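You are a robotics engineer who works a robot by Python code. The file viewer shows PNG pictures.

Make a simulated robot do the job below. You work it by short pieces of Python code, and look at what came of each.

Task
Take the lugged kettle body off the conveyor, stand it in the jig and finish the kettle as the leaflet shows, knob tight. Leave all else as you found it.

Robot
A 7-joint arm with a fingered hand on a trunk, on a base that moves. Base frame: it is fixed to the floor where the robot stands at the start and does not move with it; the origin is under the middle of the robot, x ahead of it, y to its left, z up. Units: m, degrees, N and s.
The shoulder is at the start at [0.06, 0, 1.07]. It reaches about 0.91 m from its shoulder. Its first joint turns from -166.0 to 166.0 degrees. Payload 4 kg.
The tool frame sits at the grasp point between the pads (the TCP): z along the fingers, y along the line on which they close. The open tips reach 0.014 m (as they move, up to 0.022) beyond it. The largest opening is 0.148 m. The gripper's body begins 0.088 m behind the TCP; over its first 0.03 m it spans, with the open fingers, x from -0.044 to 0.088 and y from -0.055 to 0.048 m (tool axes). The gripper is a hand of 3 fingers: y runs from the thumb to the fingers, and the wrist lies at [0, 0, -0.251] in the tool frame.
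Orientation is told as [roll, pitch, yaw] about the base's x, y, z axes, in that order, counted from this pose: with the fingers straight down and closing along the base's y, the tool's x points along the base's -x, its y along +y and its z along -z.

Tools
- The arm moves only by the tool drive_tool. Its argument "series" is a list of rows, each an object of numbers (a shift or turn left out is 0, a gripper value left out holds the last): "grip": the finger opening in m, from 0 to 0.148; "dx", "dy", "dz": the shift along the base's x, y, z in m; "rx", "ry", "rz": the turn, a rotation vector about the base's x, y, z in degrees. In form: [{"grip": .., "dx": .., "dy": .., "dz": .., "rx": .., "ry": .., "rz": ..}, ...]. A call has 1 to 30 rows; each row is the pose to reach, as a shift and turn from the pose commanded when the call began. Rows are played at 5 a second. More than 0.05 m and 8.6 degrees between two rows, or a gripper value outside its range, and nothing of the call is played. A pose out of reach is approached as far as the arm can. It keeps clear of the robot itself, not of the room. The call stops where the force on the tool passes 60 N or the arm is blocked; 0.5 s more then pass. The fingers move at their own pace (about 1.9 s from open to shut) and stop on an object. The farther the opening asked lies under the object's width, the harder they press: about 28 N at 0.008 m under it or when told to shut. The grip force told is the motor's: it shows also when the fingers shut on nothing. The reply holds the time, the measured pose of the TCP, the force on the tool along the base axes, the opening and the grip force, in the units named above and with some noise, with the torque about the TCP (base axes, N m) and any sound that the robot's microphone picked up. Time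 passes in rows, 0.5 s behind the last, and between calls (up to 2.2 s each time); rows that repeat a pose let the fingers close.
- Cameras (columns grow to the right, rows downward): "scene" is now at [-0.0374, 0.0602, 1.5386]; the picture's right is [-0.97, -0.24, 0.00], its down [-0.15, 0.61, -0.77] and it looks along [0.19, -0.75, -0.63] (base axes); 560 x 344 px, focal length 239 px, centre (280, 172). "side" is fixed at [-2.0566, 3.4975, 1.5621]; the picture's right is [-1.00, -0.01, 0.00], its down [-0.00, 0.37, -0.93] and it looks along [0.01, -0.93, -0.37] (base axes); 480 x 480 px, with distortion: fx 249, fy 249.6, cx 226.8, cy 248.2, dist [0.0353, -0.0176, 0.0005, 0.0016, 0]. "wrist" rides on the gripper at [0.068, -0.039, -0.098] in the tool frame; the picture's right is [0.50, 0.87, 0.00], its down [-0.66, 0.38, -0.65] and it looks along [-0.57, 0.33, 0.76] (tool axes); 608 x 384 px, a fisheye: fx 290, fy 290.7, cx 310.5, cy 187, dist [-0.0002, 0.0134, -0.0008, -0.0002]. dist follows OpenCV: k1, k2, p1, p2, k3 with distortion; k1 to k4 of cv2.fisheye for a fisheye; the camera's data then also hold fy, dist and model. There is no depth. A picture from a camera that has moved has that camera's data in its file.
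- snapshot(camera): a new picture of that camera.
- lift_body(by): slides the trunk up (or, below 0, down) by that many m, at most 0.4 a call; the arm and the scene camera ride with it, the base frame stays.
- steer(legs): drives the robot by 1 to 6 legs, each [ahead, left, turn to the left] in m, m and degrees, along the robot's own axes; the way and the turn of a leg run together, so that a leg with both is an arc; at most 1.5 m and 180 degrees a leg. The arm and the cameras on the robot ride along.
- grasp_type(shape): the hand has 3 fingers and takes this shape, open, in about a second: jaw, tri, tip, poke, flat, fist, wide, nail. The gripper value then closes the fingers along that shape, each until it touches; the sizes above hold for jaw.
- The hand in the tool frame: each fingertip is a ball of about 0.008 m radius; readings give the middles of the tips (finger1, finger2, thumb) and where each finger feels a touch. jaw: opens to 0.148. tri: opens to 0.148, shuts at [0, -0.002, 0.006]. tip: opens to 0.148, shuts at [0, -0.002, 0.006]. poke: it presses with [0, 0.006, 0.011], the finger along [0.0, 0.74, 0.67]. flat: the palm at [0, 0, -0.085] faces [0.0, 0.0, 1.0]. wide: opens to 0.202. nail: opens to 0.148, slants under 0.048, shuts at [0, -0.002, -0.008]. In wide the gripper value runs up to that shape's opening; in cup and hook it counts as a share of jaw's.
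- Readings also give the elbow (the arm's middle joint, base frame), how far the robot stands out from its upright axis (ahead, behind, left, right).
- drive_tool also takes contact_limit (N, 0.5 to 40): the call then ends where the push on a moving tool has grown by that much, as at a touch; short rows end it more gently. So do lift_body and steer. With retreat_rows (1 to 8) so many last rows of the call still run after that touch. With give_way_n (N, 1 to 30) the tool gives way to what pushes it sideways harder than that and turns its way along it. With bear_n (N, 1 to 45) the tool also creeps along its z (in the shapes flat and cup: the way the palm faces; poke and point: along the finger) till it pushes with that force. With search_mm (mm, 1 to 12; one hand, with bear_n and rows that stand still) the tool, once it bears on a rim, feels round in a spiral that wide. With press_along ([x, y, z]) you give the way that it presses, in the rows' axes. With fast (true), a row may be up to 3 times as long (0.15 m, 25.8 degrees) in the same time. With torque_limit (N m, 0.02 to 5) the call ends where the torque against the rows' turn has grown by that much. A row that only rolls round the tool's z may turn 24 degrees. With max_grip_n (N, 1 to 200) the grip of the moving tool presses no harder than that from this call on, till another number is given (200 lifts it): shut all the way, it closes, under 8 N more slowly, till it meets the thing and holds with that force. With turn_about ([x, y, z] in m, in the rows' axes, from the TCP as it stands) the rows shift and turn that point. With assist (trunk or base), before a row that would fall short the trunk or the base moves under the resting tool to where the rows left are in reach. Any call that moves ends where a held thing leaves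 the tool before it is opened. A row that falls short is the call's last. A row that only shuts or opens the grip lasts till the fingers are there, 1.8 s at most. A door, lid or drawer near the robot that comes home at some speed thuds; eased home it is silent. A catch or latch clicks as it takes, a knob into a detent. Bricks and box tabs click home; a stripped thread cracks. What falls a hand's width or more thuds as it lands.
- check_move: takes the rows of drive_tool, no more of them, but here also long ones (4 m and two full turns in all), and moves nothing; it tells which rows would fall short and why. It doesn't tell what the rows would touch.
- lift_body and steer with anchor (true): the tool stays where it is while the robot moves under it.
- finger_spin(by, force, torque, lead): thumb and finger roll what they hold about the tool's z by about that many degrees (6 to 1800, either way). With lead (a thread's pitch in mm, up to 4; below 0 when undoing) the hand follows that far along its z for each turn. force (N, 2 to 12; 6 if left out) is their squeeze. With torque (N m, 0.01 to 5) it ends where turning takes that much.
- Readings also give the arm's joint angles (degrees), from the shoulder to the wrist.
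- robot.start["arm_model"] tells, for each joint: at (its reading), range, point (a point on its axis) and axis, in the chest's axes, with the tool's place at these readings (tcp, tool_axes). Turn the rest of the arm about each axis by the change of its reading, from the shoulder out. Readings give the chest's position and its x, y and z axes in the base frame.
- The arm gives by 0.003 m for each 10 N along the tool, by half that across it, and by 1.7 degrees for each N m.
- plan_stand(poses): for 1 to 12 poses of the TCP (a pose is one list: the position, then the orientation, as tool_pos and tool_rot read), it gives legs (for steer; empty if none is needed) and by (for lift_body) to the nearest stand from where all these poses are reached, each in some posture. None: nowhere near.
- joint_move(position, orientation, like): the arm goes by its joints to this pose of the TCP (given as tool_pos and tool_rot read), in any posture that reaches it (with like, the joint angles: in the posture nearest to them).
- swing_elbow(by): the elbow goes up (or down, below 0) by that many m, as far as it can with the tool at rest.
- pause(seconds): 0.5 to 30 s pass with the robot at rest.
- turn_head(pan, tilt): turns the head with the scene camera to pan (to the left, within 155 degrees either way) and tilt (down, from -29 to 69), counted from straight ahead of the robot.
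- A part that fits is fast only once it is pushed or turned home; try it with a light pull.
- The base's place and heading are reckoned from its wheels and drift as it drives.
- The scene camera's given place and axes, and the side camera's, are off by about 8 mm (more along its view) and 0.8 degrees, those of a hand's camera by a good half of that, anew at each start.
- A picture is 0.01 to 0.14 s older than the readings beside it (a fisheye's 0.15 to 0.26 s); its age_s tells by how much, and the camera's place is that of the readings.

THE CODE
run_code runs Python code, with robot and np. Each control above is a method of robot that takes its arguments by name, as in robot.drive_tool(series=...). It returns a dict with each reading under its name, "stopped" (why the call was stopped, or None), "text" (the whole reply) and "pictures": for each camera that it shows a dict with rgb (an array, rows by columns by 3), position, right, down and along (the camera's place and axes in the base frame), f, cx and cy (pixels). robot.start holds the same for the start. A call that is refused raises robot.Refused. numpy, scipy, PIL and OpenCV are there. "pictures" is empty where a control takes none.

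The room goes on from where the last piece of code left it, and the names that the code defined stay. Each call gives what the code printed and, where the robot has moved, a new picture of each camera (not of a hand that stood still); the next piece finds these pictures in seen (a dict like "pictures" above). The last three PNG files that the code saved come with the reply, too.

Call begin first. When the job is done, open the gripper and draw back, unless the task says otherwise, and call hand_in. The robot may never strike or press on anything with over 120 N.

Request:
begin()

```text
The code runs in /workdir/runs/start0.
time: 0.0
tool_pos: [0.3114, -0.158, 1.108]
tool_rot: [0.0, 0.0, 0.0]
force: [-0.6, 0.9, 0.2]
moment: [0.0, -0.02, -0.02]
finger_gap: 0.1479
grasp_force: 0.1
shape: jaw
fingertips: [[0.0723, 0.0401, 0.0055], [-0.071, 0.0413, 0.0059], [-0.0007, -0.0821, 0.0059]]
joint angles: [85.6, -15.7, 44.0, 115.4, 11.1, 76.3, -135.4]
elbow: [0.0782, 0.0667, 1.4016]
trunk travel left (down, up): [-0.505, 0.085]
robot x, y, heading: [-0.0004, 0.0018, 0.0]
stands out: [0.394, 0.285, 0.355, 0.261]
chest position: [0.0002, 0.0012, 1.069]
chest axes: [[1.0, 0.0, 0.0], [0.0, 1.0, -0.0001], [0.0, 0.0001, 1.0]]
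head pan, tilt: [-76.0, 39.3]
at 0 s; pictures: scene, wrist, side
```

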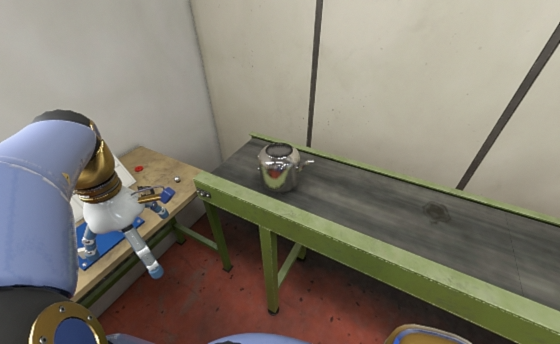

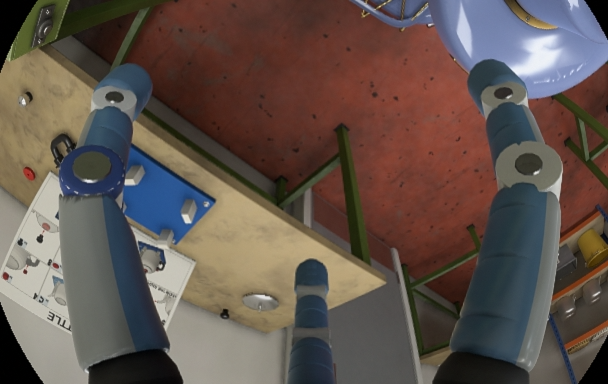

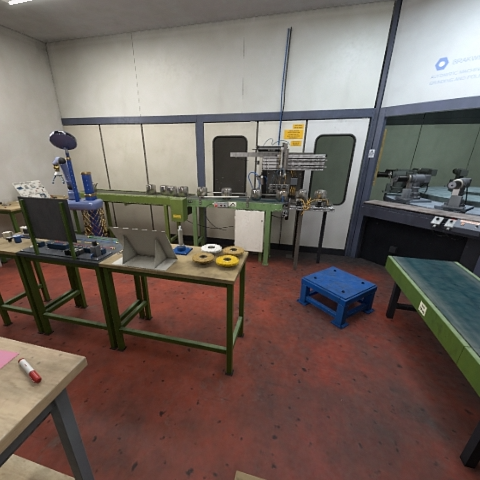

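```python
import json
from PIL import Image
s=robot.start
print({k:v for k,v in s.items() if k not in('pictures',)})
for k,p in s['pictures'].items():
    print(k,{a:b for a,b in p.items() if a!='rgb'})
def save(p,name,sc=2,box=None):
    im=Image.fromarray(np.asarray(p['rgb']).astype('uint8'))
    if box: im=im.crop(box)
    im=im.resize((int(im.width*sc),int(im.height*sc)),Image.LANCZOS); im.save(name)
save(s['pictures']['scene'],'a.png',2.5)
save(s['pictures']['wrist'],'b.png',2.5)
save(s['pictures']['side'],'c.png',4,(0,100,340,300))
```

```text
{'stopped': None, 'text': 'time: 0.0\ntool_pos: [0.3114, -0.158, 1.108]\ntool_rot: [0.0, 0.0, 0.0]\nforce: [-0.6, 0.9, 0.2]\nmoment: [0.0, -0.02, -0.02]\nfinger_gap: 0.1479\ngrasp_force: 0.1\nshape: jaw\nfingertips: [[0.0723, 0.0401, 0.0055], [-0.071, 0.0413, 0.0059], [-0.0007, -0.0821, 0.0059]]\njoint angles: [85.6, -15.7, 44.0, 115.4, 11.1, 76.3, -135.4]\nelbow: [0.0782, 0.0667, 1.4016]\ntrunk travel left (down, up): [-0.505, 0.085]\nrobot x, y, heading: [-0.0004, 0.0018, 0.0]\nstands out: [0.394, 0.285, 0.355, 0.261]\nchest position: [0.0002, 0.0012, 1.069]\nchest axes: [[1.0, 0.0, 0.0], [0.0, 1.0, -0.0001], [0.0, 0.0001, 1.0]]\nhead pan, tilt: [-76.0, 39.3]', 'time': 0.0, 'tool_pos': [0.3114, -0.158, 1.108], 'tool_rot': [0.0, 0.0, 0.0], 'force': [-0.6, 0.9, 0.2], 'moment': [0.0, -0.02, -0.02], 'finger_gap': 0.1479, 'grasp_force': 0.1, 'shape': 'jaw', 'fingertips': [[0.0723, 0.0401, 0.0055], [-0.071, 0.0413, 0.0059], [-0.0007, -0.0821, 0.0059]], 'joint angles': [85.6, -15.7, 44.0, 115.4, 11.1, 76.3, -135.4], 'elbow': [0.0782, 0.0667, 1.4016], 'trunk travel left (down, up)': [-0.505, 0.085], 'robot x, y, heading': [-0.0004, 0.0018, 0.0], 'stands out': [0.394, 0.285, 0.355, 0.261], 'chest position': [0.0002, 0.0012, 1.069],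 'chest axes': [[1.0, 0.0, 0.0], [0.0, 1.0, -0.0001], [0.0, 0.0001, 1.0]], 'head pan, tilt': [-76.0, 39.3], 'arm_model': {'at': [85.64, -15.66, 43.95, 115.38, 11.11, 76.29, -135.45], 'range': [[-164.0, 164.0], [-84.0, 118.0], [-147.0, 147.0], [2.0, 147.0], [-164.0, 164.0], [-115.0, 115.0], [-172.0, 172.0]], 'point': [[0.06, -0.0001, -0.1617], [0.06, -0.0001, 0.0002], [0.0579, 0.0271, 0.0974], [0.0803, 0.0672, 0.3314], [0.1618, -0.0055, 0.3416], [0.3117, -0.1577, 0.2895], [0.3117, -0.1577, 0.2195]], 'axis': [[0.0, 0.0001, -1.0], [0.9971, 0.0761, 0.0], [-0.0205, 0.2691, 0.9629], [0.667, 0.7211, -0.1873], [0.6817, -0.6921, -0.2372], [0.7124, 0.7018, -0.0002], [-0.0002, 0.0, -1.0]], 'slides': [False, False, False, False, False, False, False], 'tcp': [0.3117, -0.1577, 0.0388], 'tool_axes': [[-1.0, -0.0003, 0.0002], [-0.0003, 1.0, 0.0], [-0.0002, 0.0, -1.0]]}}
scene {'position': array([-0.0374,  0.0602,  1.5386]), 'right': array([-0.9703, -0.2419,  0.    ]), 'down': array([-0.1532,  0.6145, -0.7739]), 'along': array([ 0.1872, -0.751 , -0.6333]), 'f': 239.3, 'cx': 280.0, 'cy': 172.0, 'age_s': 0.035}
wrist {'position': array([ 0.2442, -0.1968,  1.2059]), 'right': array([-0.5003,  0.8658,  0.0009]), 'down': array([0.6549, 0.3778, 0.6545]), 'along': array([ 0.5663,  0.3281, -0.756 ]), 'f': 290.0, 'cx': 310.5, 'cy': 187.0, 'fy': 290.7, 'dist': array([-0.0002,  0.0134, -0.0008, -0.0002]), 'model': 'fisheye', 'age_s': 0.241}
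side {'position': array([-2.0566,  3.4975,  1.5621]), 'right': array([-1.    , -0.0059,  0.    ]), 'down': array([-0.0021,  0.3661, -0.9306]), 'along': array([ 0.0055, -0.9306, -0.3661]), 'f': 249.0, 'cx': 226.8, 'cy': 248.2, 'fy': 249.6, 'dist': array([ 0.0353, -0.0176,  0.0005,  0.0016,  0.    ]), 'model': 'radial', 'age_s': 0.126}
at 0 s; pictures: a.png, b.png, c.png
```

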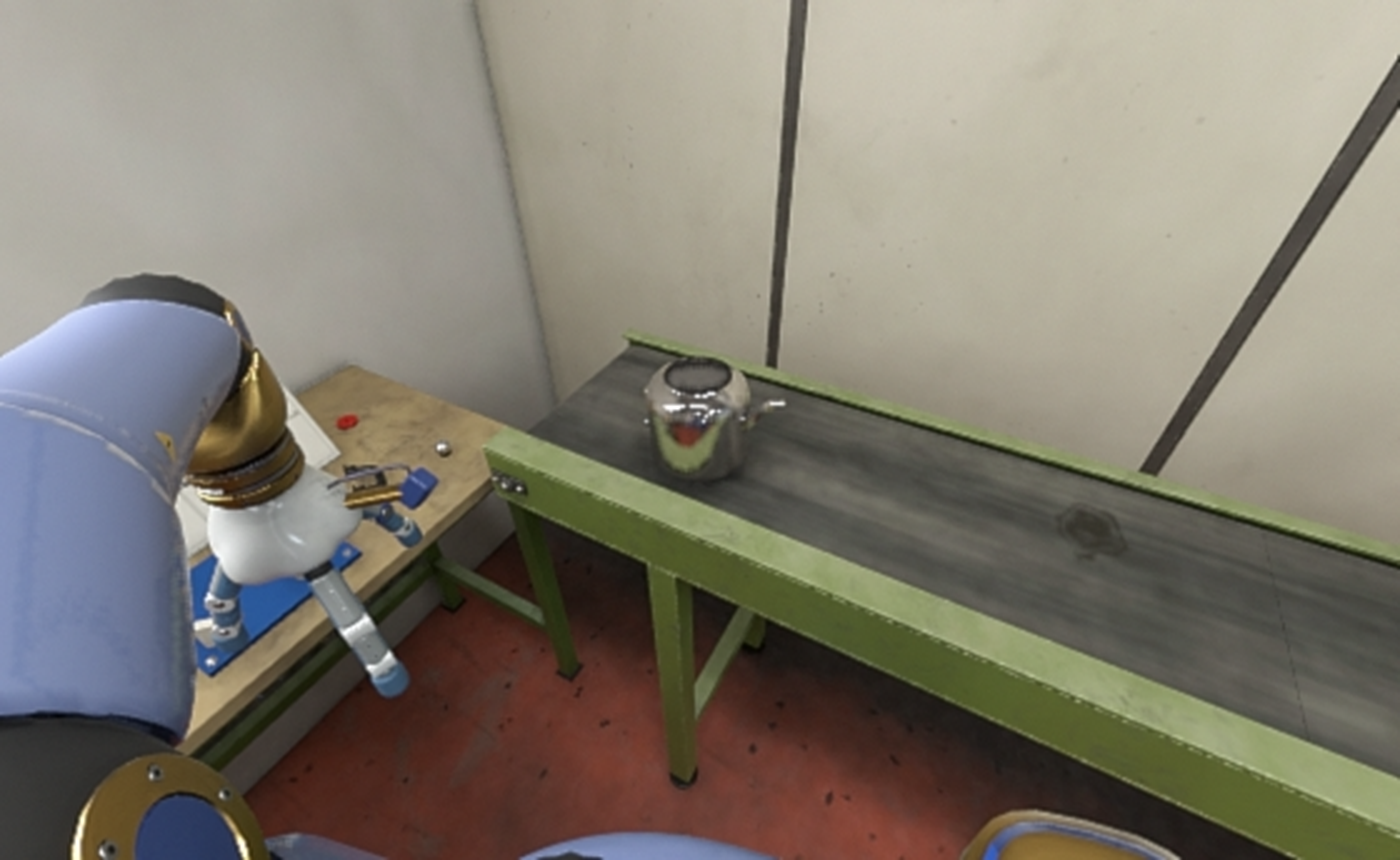

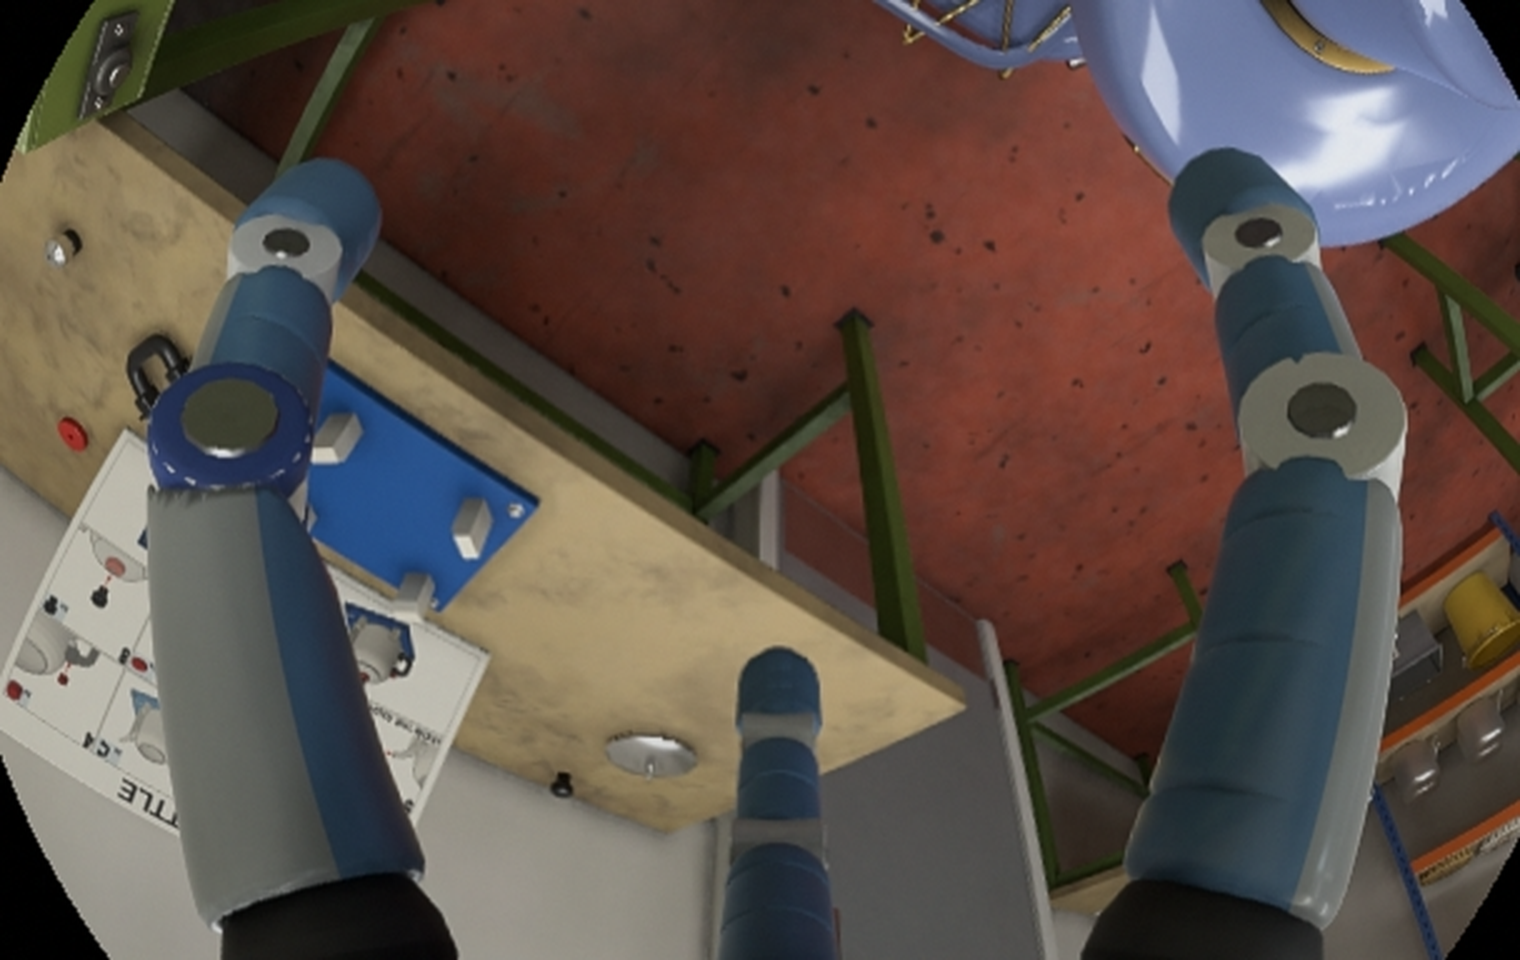

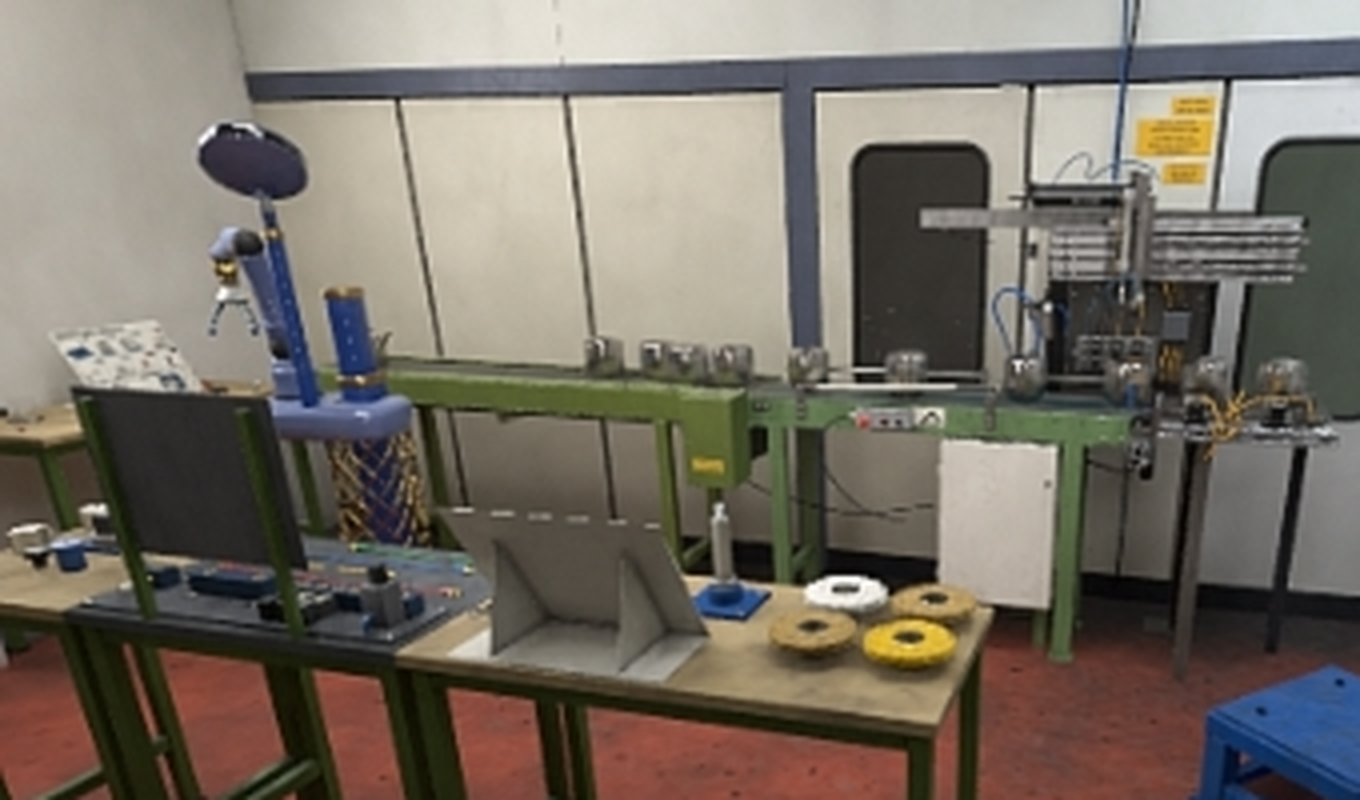

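```python
import cv2, time
from scipy.spatial.transform import Rotation as Rot
R0=np.diag([-1.,1,-1])
def rpy2R(r): return Rot.from_euler('xyz',r,degrees=True).as_matrix()@R0
def R2rpy(R): return Rot.from_matrix(R@R0.T).as_euler('xyz',degrees=True)
def ray(p,u,v):
    u=float(u);v=float(v)
    K=np.array([[p['f'],0,p['cx']],[0,p.get('fy',p['f']),p['cy']],[0,0,1]])
    m=p.get('model')
    if m=='fisheye':
        x=(u-p['cx'])/p['f']; y=(v-p['cy'])/p['fy']; td=np.hypot(x,y); k=p['dist']; t=td
        for i in range(20):
            t=td/(1+k[0]*t**2+k[1]*t**4+k[2]*t**6+k[3]*t**8)
        d=np.array([x/td*np.sin(t),y/td*np.sin(t),np.cos(t)]) if td>1e-9 else np.array([0,0,1.])
    elif m=='radial':
        q=cv2.undistortPoints(np.array([[[u,v]]]),K,np.array(p['dist']))[0,0]; d=np.array([q[0],q[1],1])
    else: d=np.array([(u-p['cx'])/p['f'],(v-p['cy'])/p['f'],1])
    w=d[0]*p['right']+d[1]*p['down']+d[2]*p['along']
    return np.array(p['position']),w/np.linalg.norm(w)
def proj(p,X):
    X=np.atleast_2d(X)-p['position']; c=np.stack([X@p['right'],X@p['down'],X@p['along']],1)
    if p.get('model')=='fisheye':
        r=np.hypot(c[:,0],c[:,1])+1e-12; t=np.arctan2(r,c[:,2]);k=p['dist']
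        td=t*(1+k[0]*t**2+k[1]*t**4+k[2]*t**6+k[3]*t**8)
        return np.stack([p['cx']+p['f']*td*c[:,0]/r,p['cy']+p['fy']*td*c[:,1]/r],1)
    return np.stack([p['cx']+p['f']*c[:,0]/c[:,2],p['cy']+p.get('fy',p['f'])*c[:,1]/c[:,2]],1)
def onz(p,u,v,z):
    o,d=ray(p,u,v); return o+d*(z-o[2])/d[2]
def tri(obs):
    A=np.zeros((3,3));b=np.zeros(3)
    for p,u,v in obs:
        o,d=ray(p,u,v);M=np.eye(3)-np.outer(d,d);A+=M;b+=M@o
    X=np.linalg.solve(A,b)
    return X,[float(np.round(np.linalg.norm(proj(p,X)[0]-[u,v]),1)) for p,u,v in obs]
def snap(c):
    return robot.snapshot(camera=c)['pictures'][c]
np.set_printoptions(precision=4,suppress=True)
r=robot.turn_head(pan=-5,tilt=40); print(r['text'])
```

```text
time: 1.8
tool_pos: [0.3114, -0.158, 1.108]
tool_rot: [0.0, 0.0, 0.0]
force: [0.1, -0.1, 0.3]
moment: [0.04, 0.0, 0.0]
finger_gap: 0.1479
grasp_force: 0.1
shape: jaw
fingertips: [[0.0723, 0.0401, 0.0055], [-0.071, 0.0413, 0.0059], [-0.0007, -0.0821, 0.0059]]
joint angles: [85.6, -15.7, 44.0, 115.4, 11.1, 76.3, -135.4]
elbow: [0.0782, 0.0667, 1.4016]
trunk travel left (down, up): [-0.505, 0.085]
robot x, y, heading: [-0.0004, 0.0018, 0.0]
stands out: [0.394, 0.285, 0.327, 0.261]
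chest position: [0.0002, 0.0012, 1.069]
chest axes: [[1.0, 0.0, 0.0], [0.0, 1.0, -0.0001], [0.0, 0.0001, 1.0]]
head pan, tilt: [-5.0, 40.1]
at 2 s; pictures: scene, wrist, side
```

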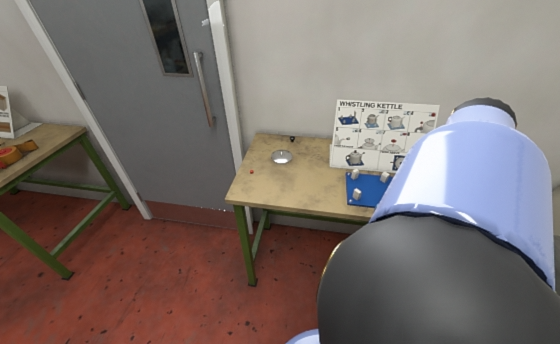

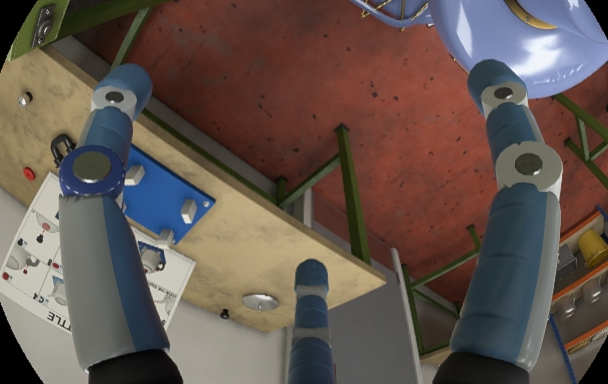

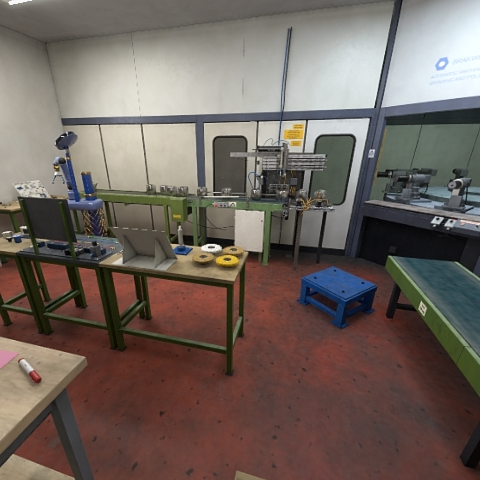

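```python
S1=seen['scene'];W0=seen['wrist'];S0=s['pictures']['scene']
save(S1,'a.png',5,(200,80,460,230))
print('lid',tri([(S1,282,157),(W0,260,301.5)]))
print('knob',tri([(S1,292,138),(W0,225,314)]))
print('corner',tri([(S1,225,199),(W0,386,281)]))
print('redcap',tri([(S0,139,169),(W0,29,173.5)]))
print('silver',tri([(S0,177.5,179.5),(W0,25,99)]))
print('jigcorner',tri([(S1,347,205),(W0,216,200)]))
```

```text
lid (array([0.9659, 0.0526, 0.8384]), [0.9, 1.4])
knob (array([ 1.1094, -0.0122,  0.849 ]), [1.7, 2.6])
corner (array([0.7202, 0.3075, 0.8238]), [1.0, 1.5])
redcap (array([ 0.8389, -0.6484,  0.8205]), [0.2, 0.4])
silver (array([ 0.6141, -0.6244,  0.8219]), [0.1, 0.1])
jigcorner (array([ 0.634 , -0.1706,  0.8394]), [0.6, 1.2])
at 2 s; pictures: a.png
```

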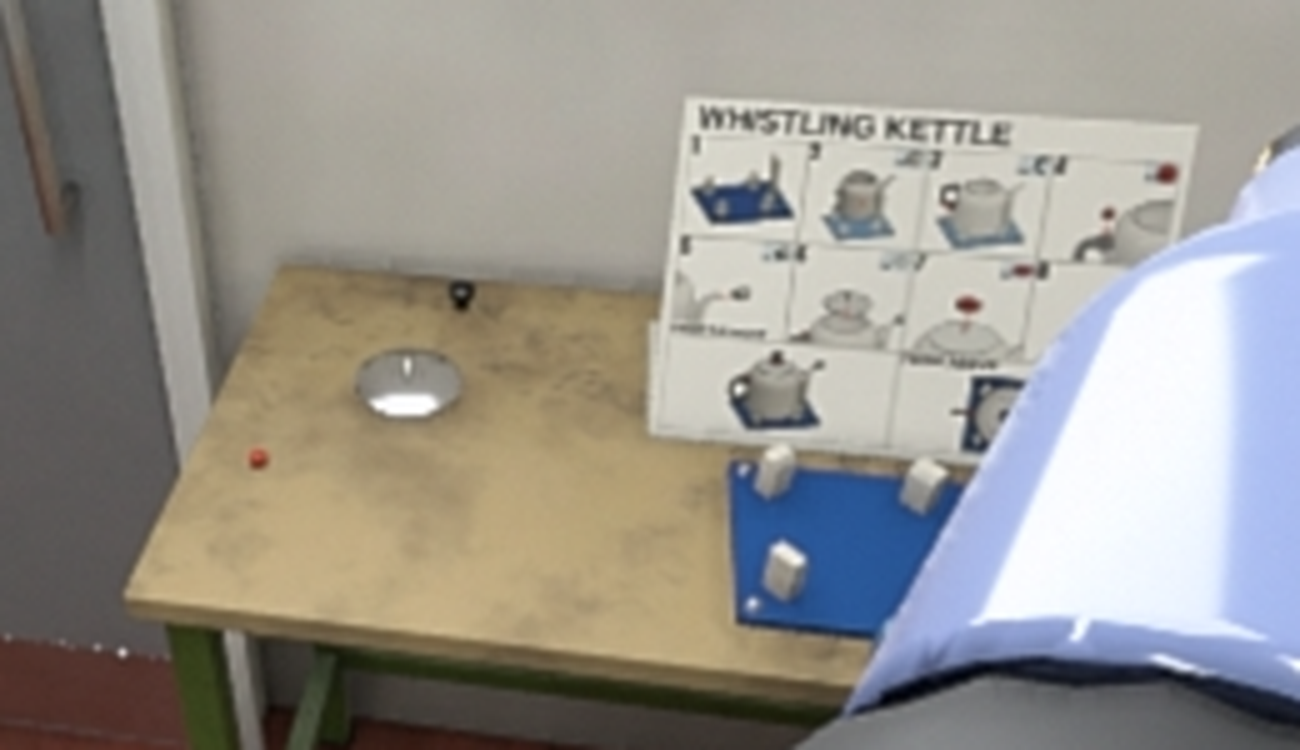

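```python
print('leaf TL',tri([(S1,337.2,99.5),(W0,165,338)]))
print('leaf BL',tri([(S1,330,167),(W0,196,261.5)]))
for nm,uv in dict(BL=(225,199),TL=(256,133),front=(370,216.5)).items(): print(nm,onz(S1,*uv,0.82))
for uv in [(141,146),(201,169),(175,210),(75,299)]: print(onz(S0,*uv,0.82))
print('leafBR',onz(W0,51,172,0.825))
ST={}
def upd(r):
    ST.update({k:v for k,v in r.items() if k not in('pictures',)}); return r
def cur(): return np.array(ST['tool_pos']),rpy2R(ST['tool_rot'])
def brief(r):
    print('t',r['time'],'pos',r['tool_pos'],'rot',r['tool_rot'],'F',r['force'],'M',r['moment'],'gap',r['finger_gap'],'gf',r['grasp_force'],'stop',r['stopped'])
    known=('time','tool_pos','tool_rot','force','moment','finger_gap','grasp_force','shape','fingertips','joint angles','elbow','trunk travel','robot x','stands out','chest ','head pan')
    for l in r['text'].split('\n'):
        if not l.startswith(known): print('   >>',l)
def rows_to(p,R=None,step=0.04,astep=7.5,grip=None,hold=0):
    p0,Rc=cur()
    d=np.array(p)-p0 if p is not None else np.zeros(3)
    rv=Rot.from_matrix(R@Rc.T).as_rotvec(degrees=True) if R is not None else np.zeros(3)
    n=int(max(1,np.ceil(np.linalg.norm(d)/step),np.ceil(np.linalg.norm(rv)/astep)))
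    rows=[]
    for i in range(1,n+1):
        f=i/n
        row=dict(dx=d[0]*f,dy=d[1]*f,dz=d[2]*f,rx=rv[0]*f,ry=rv[1]*f,rz=rv[2]*f)
        if grip is not None: row['grip']=grip
        rows.append({k:float(v) for k,v in row.items()})
    return rows+[rows[-1]]*hold
def go(p,R=None,step=0.04,astep=7.5,grip=None,hold=0,quiet=False,**kw):
    if R is not None and np.shape(R)==(3,): R=rpy2R(R)
    while True:
        rows=rows_to(p,R,step,astep,grip,hold)
        r=upd(robot.drive_tool(series=rows[:30],**kw))
        if len(rows)<=30 or r['stopped']: break
    if not quiet or r['stopped']: brief(r)
    return r
def chk(p,R=None):
    if R is not None and np.shape(R)==(3,): R=rpy2R(R)
    rows=rows_to(p,R,0.1,15)
    print(robot.check_move(series=rows)['text'])
upd(r)
```

```text
leaf TL (array([ 1.0557, -0.1932,  1.0364]), [11.5, 18.1])
leaf BL (array([ 0.8629, -0.1587,  0.8418]), [1.3, 2.3])
BL [0.7296 0.3083 0.82  ]
TL [1.2414 0.1758 0.82  ]
front [ 0.5889 -0.2504  0.82  ]
[ 0.9667 -0.8259  0.82  ]
[ 0.5497 -0.7221  0.82  ]
[ 0.522  -0.4599  0.82  ]
[ 0.6076 -0.0896  0.82  ]
leafBR [ 0.7826 -0.5594  0.825 ]
at 2 s; pictures: none, as the robot has not moved
```

```python
print('bearing',tri([(S0,204,194),(W0,44,28)]))
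print('legfoot',onz(S0,273,312,0), 'tableleg',onz(S0,228,269,0))
for z in (0.9,0.95,1.0):
    print(z,[onz(S0,*uv,z) for uv in [(194,179),(203,172),(560,317),(560,305),(251,135),(280,186)]])
r=robot.turn_head(pan=-120,tilt=40); S2=snap('scene'); save(S2,'a.png',2)
r=robot.turn_head(pan=-85,tilt=65); S3=snap('scene'); save(S3,'b.png',2)
r=upd(robot.turn_head(pan=60,tilt=45)); S4=snap('scene'); save(S4,'c.png',2)
```

```text
bearing (array([ 0.4455, -0.5597,  0.8339]), [0.4, 1.0])
legfoot [ 0.141  -0.4844  0.    ] tableleg [ 0.5084 -0.6699  0.    ]
0.9 [array([ 0.48  , -0.5688,  0.9   ]), array([ 0.4662, -0.6186,  0.9   ]), array([-0.6405, -0.3232,  0.9   ]), array([-0.6579, -0.3557,  0.9   ]), array([ 0.371 , -0.9552,  0.9   ]), array([ 0.1303, -0.6127,  0.9   ])]
0.95 [array([ 0.4395, -0.5196,  0.95  ]), array([ 0.4268, -0.5654,  0.95  ]), array([-0.5933, -0.2932,  0.95  ]), array([-0.6093, -0.3231,  0.95  ]), array([ 0.339 , -0.8757,  0.95  ]), array([ 0.1172, -0.56  ,  0.95  ])]
1.0 [array([ 0.399 , -0.4703,  1.    ]), array([ 0.3873, -0.5123,  1.    ]), array([-0.5461, -0.2631,  1.    ]), array([-0.5607, -0.2905,  1.    ]), array([ 0.307 , -0.7962,  1.    ]), array([ 0.1041, -0.5073,  1.    ])]
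at 8 s; pictures: scene, wrist, side, a.png, b.png, c.png
```

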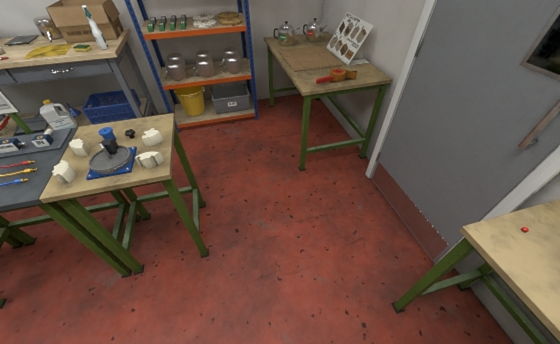

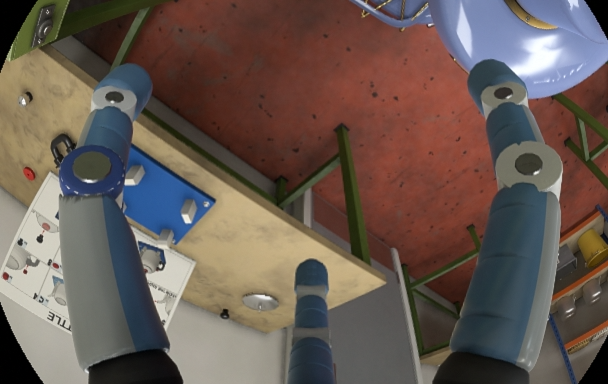

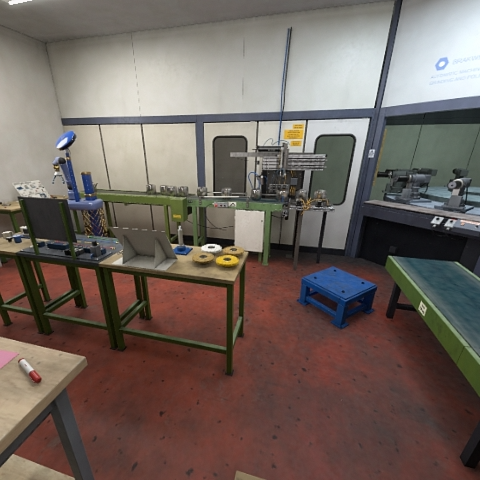

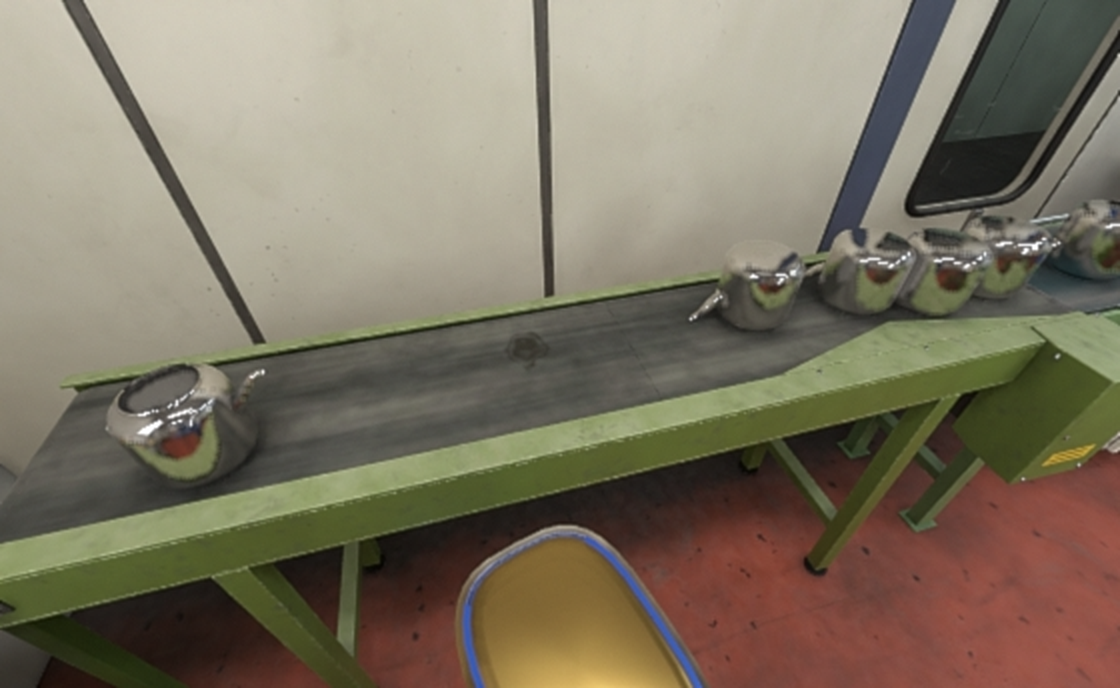

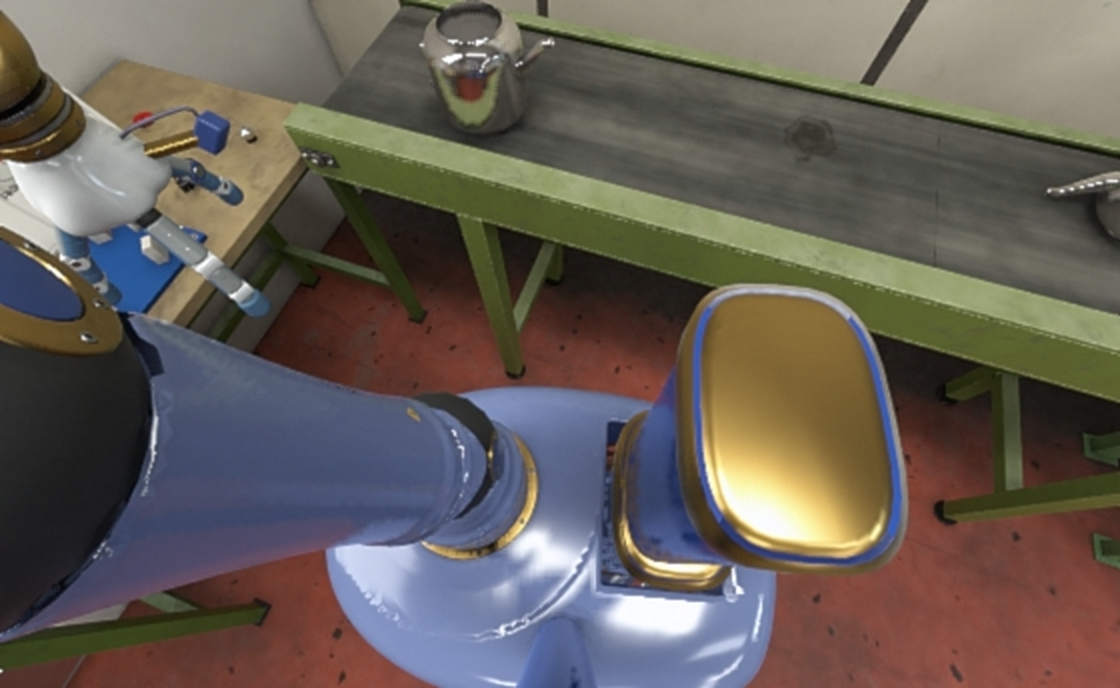

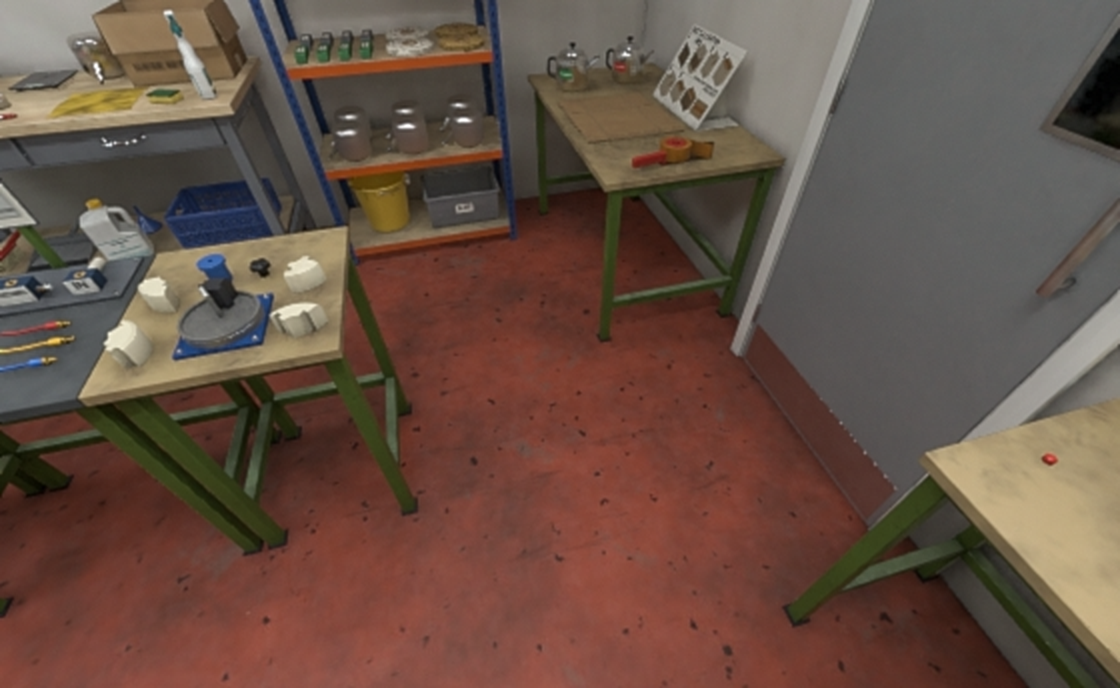

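```python
r=upd(robot.steer(legs=[[0,0,-13.5],[0.22,-0.04,0]])); print(r['text'])
r=upd(robot.turn_head(pan=-10,tilt=48))
```

```text
time: 11.4
tool_pos: [0.4784, -0.3175, 1.1083]
tool_rot: [0.0, 0.0, -13.5]
force: [0.3, -1.1, -0.5]
moment: [-0.03, 0.0, -0.01]
finger_gap: 0.1479
grasp_force: 0.0
shape: jaw
fingertips: [[0.0723, 0.0401, 0.0055], [-0.071, 0.0413, 0.0059], [-0.0007, -0.0821, 0.0059]]
joint angles: [85.6, -15.7, 44.0, 115.4, 11.1, 76.3, -135.4]
elbow: [0.3051, -0.0449, 1.4002]
trunk travel left (down, up): [-0.505, 0.085]
robot x, y, heading: [0.2126, -0.0897, -13.5]
stands out: [0.395, 0.332, 0.308, 0.32]
chest position: [0.2124, -0.0914, 1.0704]
chest axes: [[0.9723, -0.2335, -0.0003], [0.2335, 0.9723, 0.0], [0.0003, 0.0, 1.0]]
head pan, tilt: [60.0, 45.1]
at 13 s; pictures: scene, wrist, side
```

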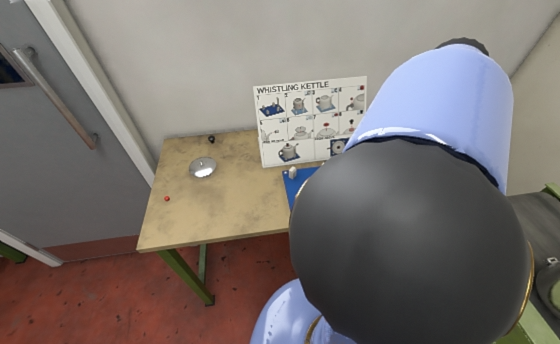

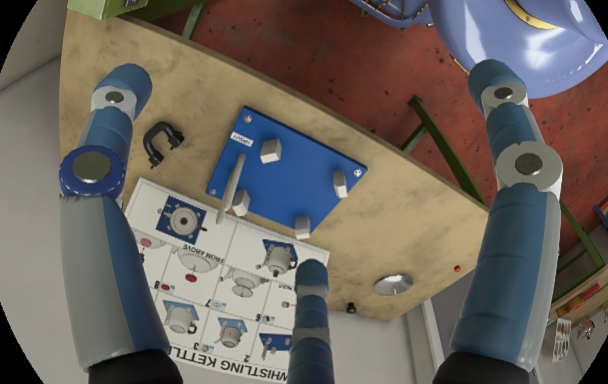

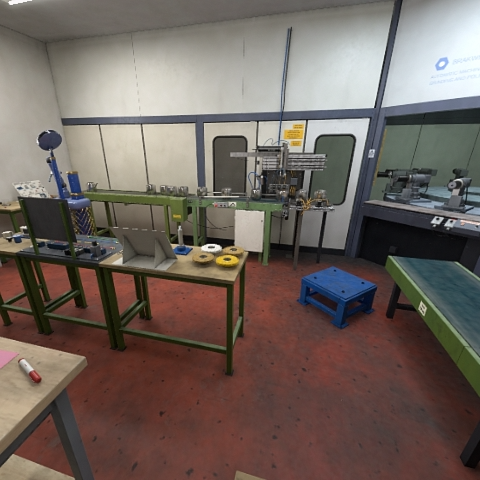

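```python
W1=seen['wrist'];S5=seen['scene']
save(W1,'a.png',4,(100,80,420,384))
print('leaf TL',tri([(S1,337.2,99.5),(S5,253,86)]))
print('leaf TR',tri([(S1,440,105),(S5,366,76)]))
print('leaf BL',tri([(S1,330,167),(S5,263,167),(W1,329,251.5)]))
print('post base',onz(W1,243,155,0.835))
for z in(0.95,0.98,1.0,1.03): print(z,onz(W1,220,222,z))
def camR(az,down):
    # tool orientation such that the wrist camera looks along azimuth az, 'down' deg below horizontal, picture upside-down
    Rc=np.array([[0.5003,0.8658,0.0],[-0.6549,0.3778,-0.6545],[-0.5663,0.3281,0.756]]).T
    a,d=np.radians(az),np.radians(down)
    al=np.array([np.cos(a)*np.cos(d),np.sin(a)*np.cos(d),-np.sin(d)])
    rt=np.array([-np.sin(a),np.cos(a),0]); dn=np.cross(al,rt)
    M=np.stack([rt,dn,al],1)@Rc.T
    return Rot.from_matrix(M).as_matrix()
CAM=np.array([0.068,-0.039,-0.098])
print(R2rpy(camR(-13.5,49)),R2rpy(camR(-13.5,35)))
```

```text
leaf TL (array([ 1.0048, -0.1876,  1.1111]), [1.0, 1.3])
leaf TR (array([ 0.9626, -0.6387,  1.0823]), [1.8, 1.8])
leaf BL (array([ 0.8766, -0.1606,  0.8386]), [0.9, 1.5, 2.0])
post base [ 0.6776 -0.37    0.835 ]
0.95 [ 0.7112 -0.3774  0.95  ]
0.98 [ 0.6751 -0.373   0.98  ]
1.0 [ 0.6511 -0.3701  1.    ]
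1.03 [ 0.615  -0.3657  1.03  ]
[  0.0358  -0.115  -43.5236] [  7.15   -12.2048 -44.2922]
at 13 s; pictures: a.png
```

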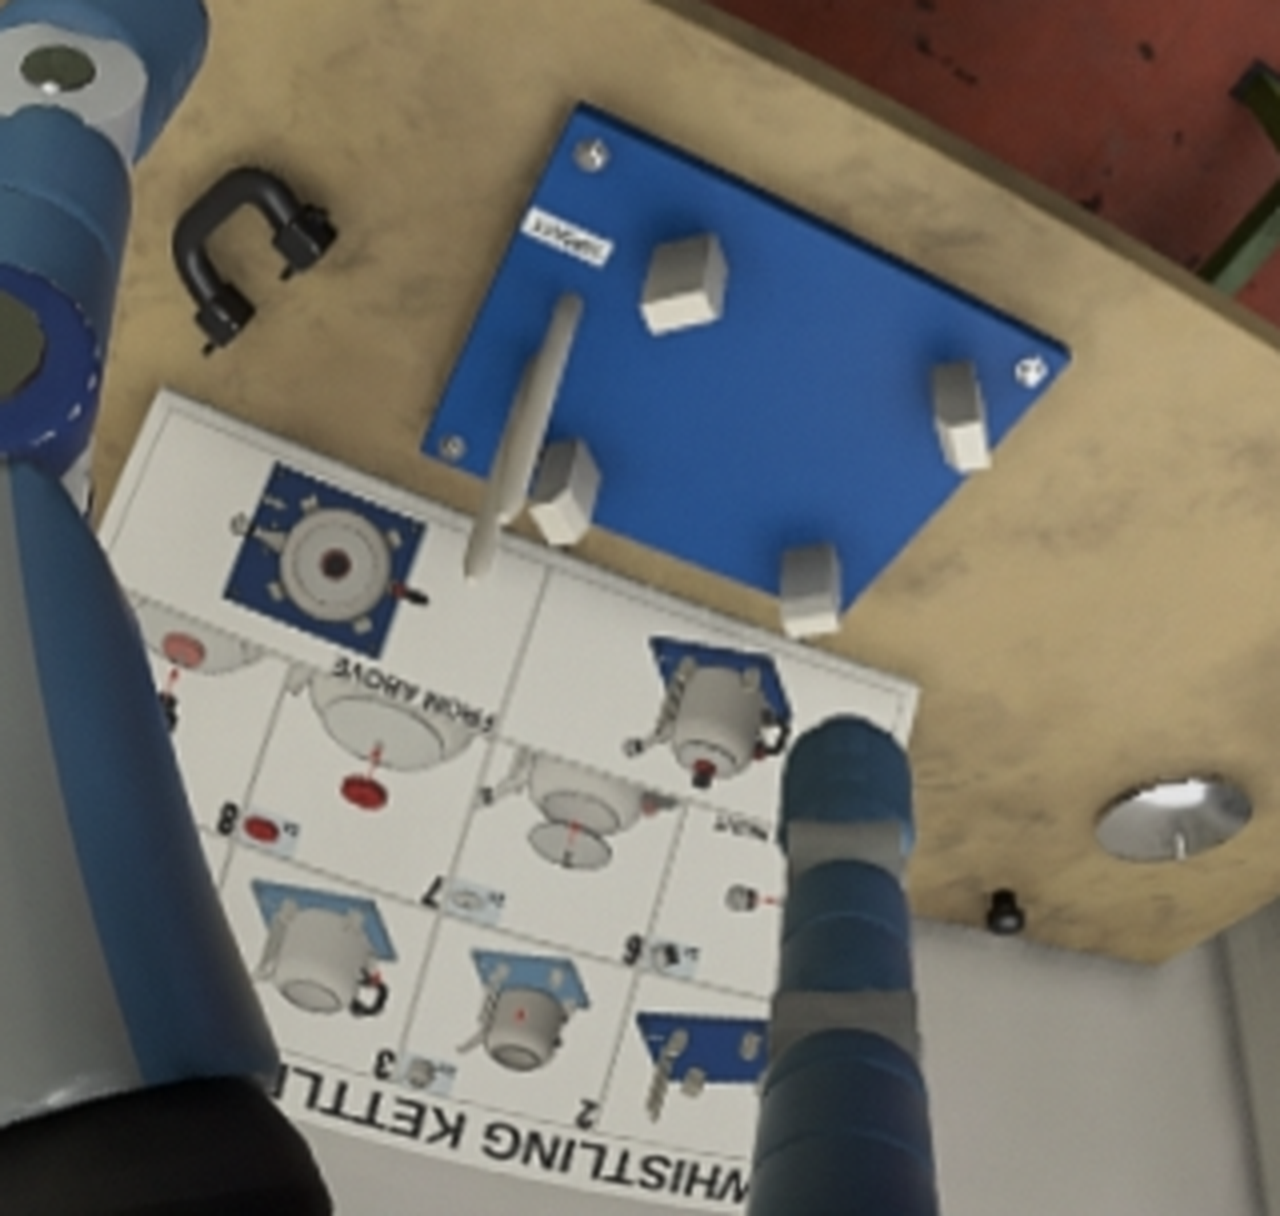

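```python
def campose(c,az,down):
    R=camR(az,down); return np.array(c)-R@CAM,R
def rect(p,center,ex,ey,w,h,res=0.0005):
    us=np.arange(-w/2,w/2,res);vs=np.arange(-h/2,h/2,res)
    U,V=np.meshgrid(us,vs)
    X=np.array(center)+U[...,None]*np.array(ex)+V[...,None]*np.array(ey)
    q=proj(p,X.reshape(-1,3)).reshape(U.shape+(2,)).astype('float32')
    return cv2.remap(np.asarray(p['rgb']).astype('uint8'),q[...,0],q[...,1],cv2.INTER_CUBIC)
p,R=campose([0.70,-0.24,1.16],-13.5,22); print(p,R2rpy(R)); chk(p,R)
r=go(p,R)
W=snap('wrist'); Image.fromarray(W['rgb'][::-1,::-1]).resize((1520,960),Image.LANCZOS).save('a.png')
WL1=W
```

```text
[ 0.8112 -0.267   1.1085] [ 14.3506 -23.2573 -46.498 ]
every row is in reach
fingertips at the last pose, as now bent (base frame): [[0.796, -0.19, 1.085], [0.886, -0.285, 1.141], [0.763, -0.328, 1.085]]
t 15.5 pos [0.8106, -0.2659, 1.1085] rot [14.3, -22.7, -46.8] F [-0.2, -0.9, -0.3] M [0.01, 0.0, -0.03] gap 0.1479 gf 0.1 stop None
   >> joints allow a turn about the tool's z of: [240.0, -150.0]
at 15 s; pictures: scene, wrist, side, a.png
```

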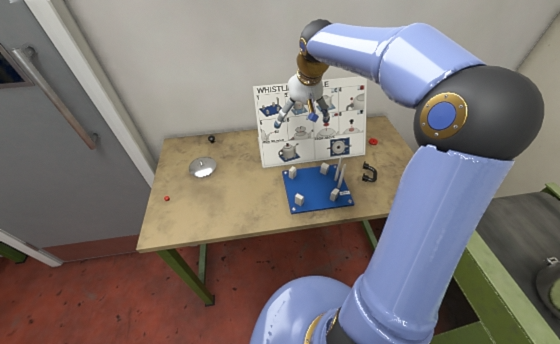

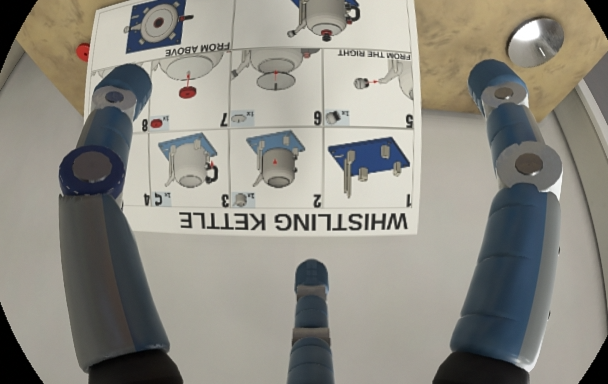

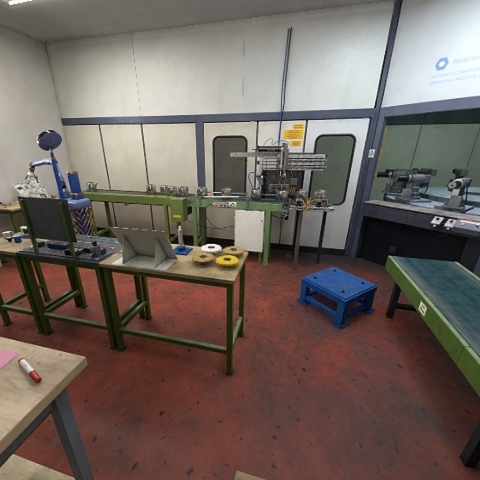

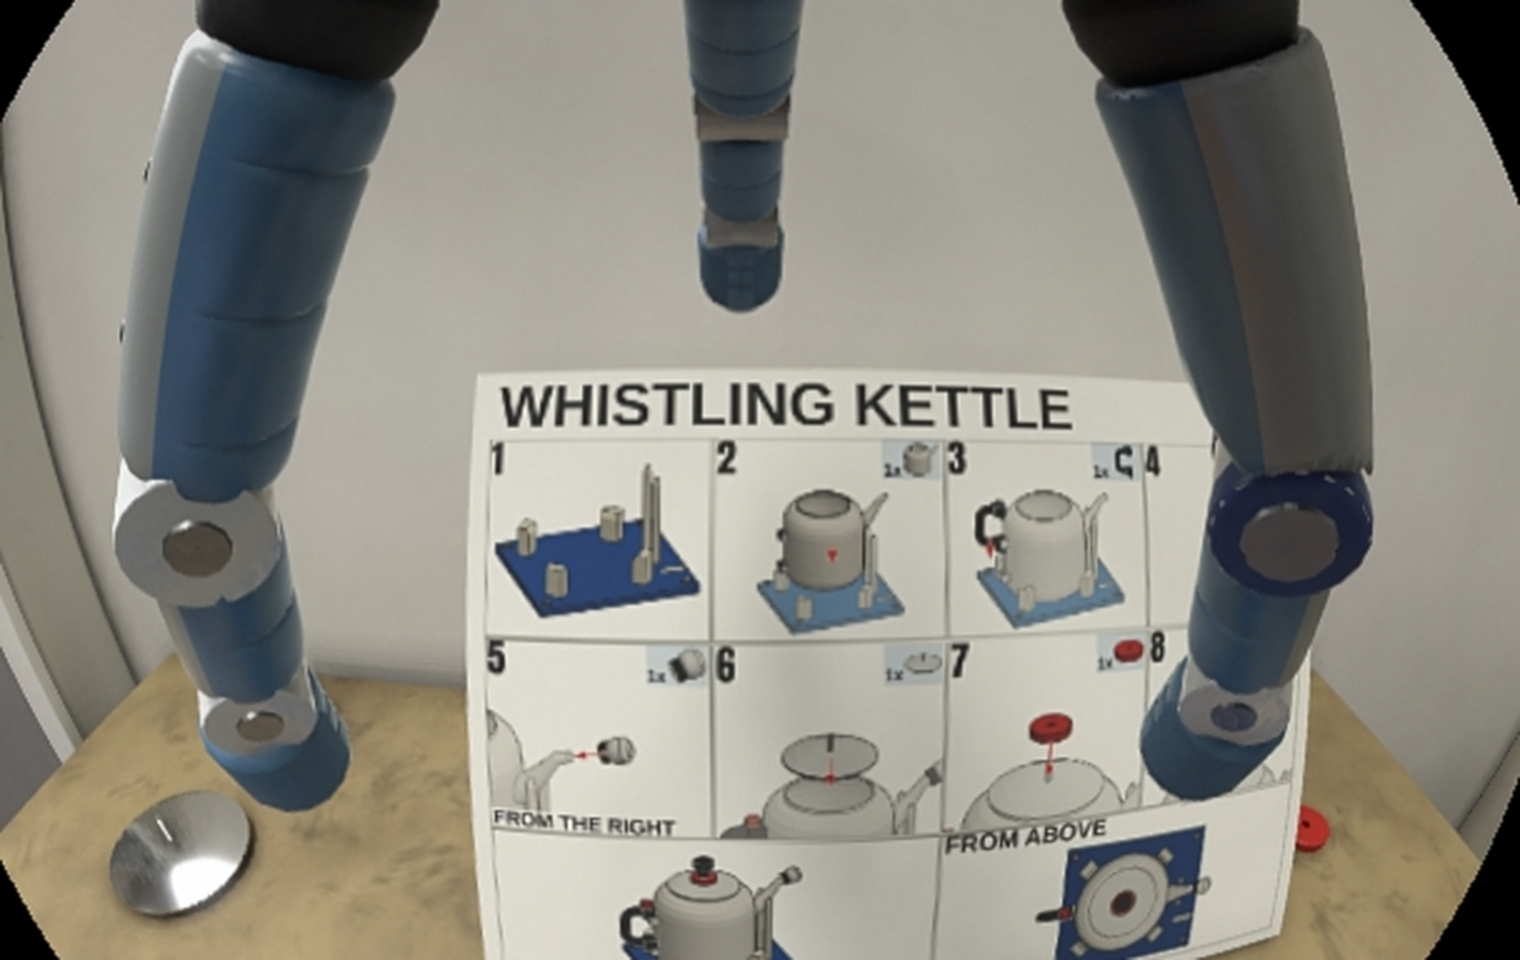

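```python
p,R=campose([0.69,-0.42,1.13],-13.5,28); r=go(p,R)
W=snap('wrist'); Image.fromarray(W['rgb'][::-1,::-1]).resize((1824,1152),Image.LANCZOS).save('a.png')
WL2=W
```

```text
t 17.6 pos [0.7972, -0.4468, 1.0681] rot [11.1, -19.0, -44.9] F [0.0, 0.1, 0.7] M [-0.02, 0.01, 0.01] gap 0.1479 gf 0.0 stop None
   >> joints allow a turn about the tool's z of: [260.0, -120.0]
at 18 s; pictures: scene, wrist, side, a.png
```

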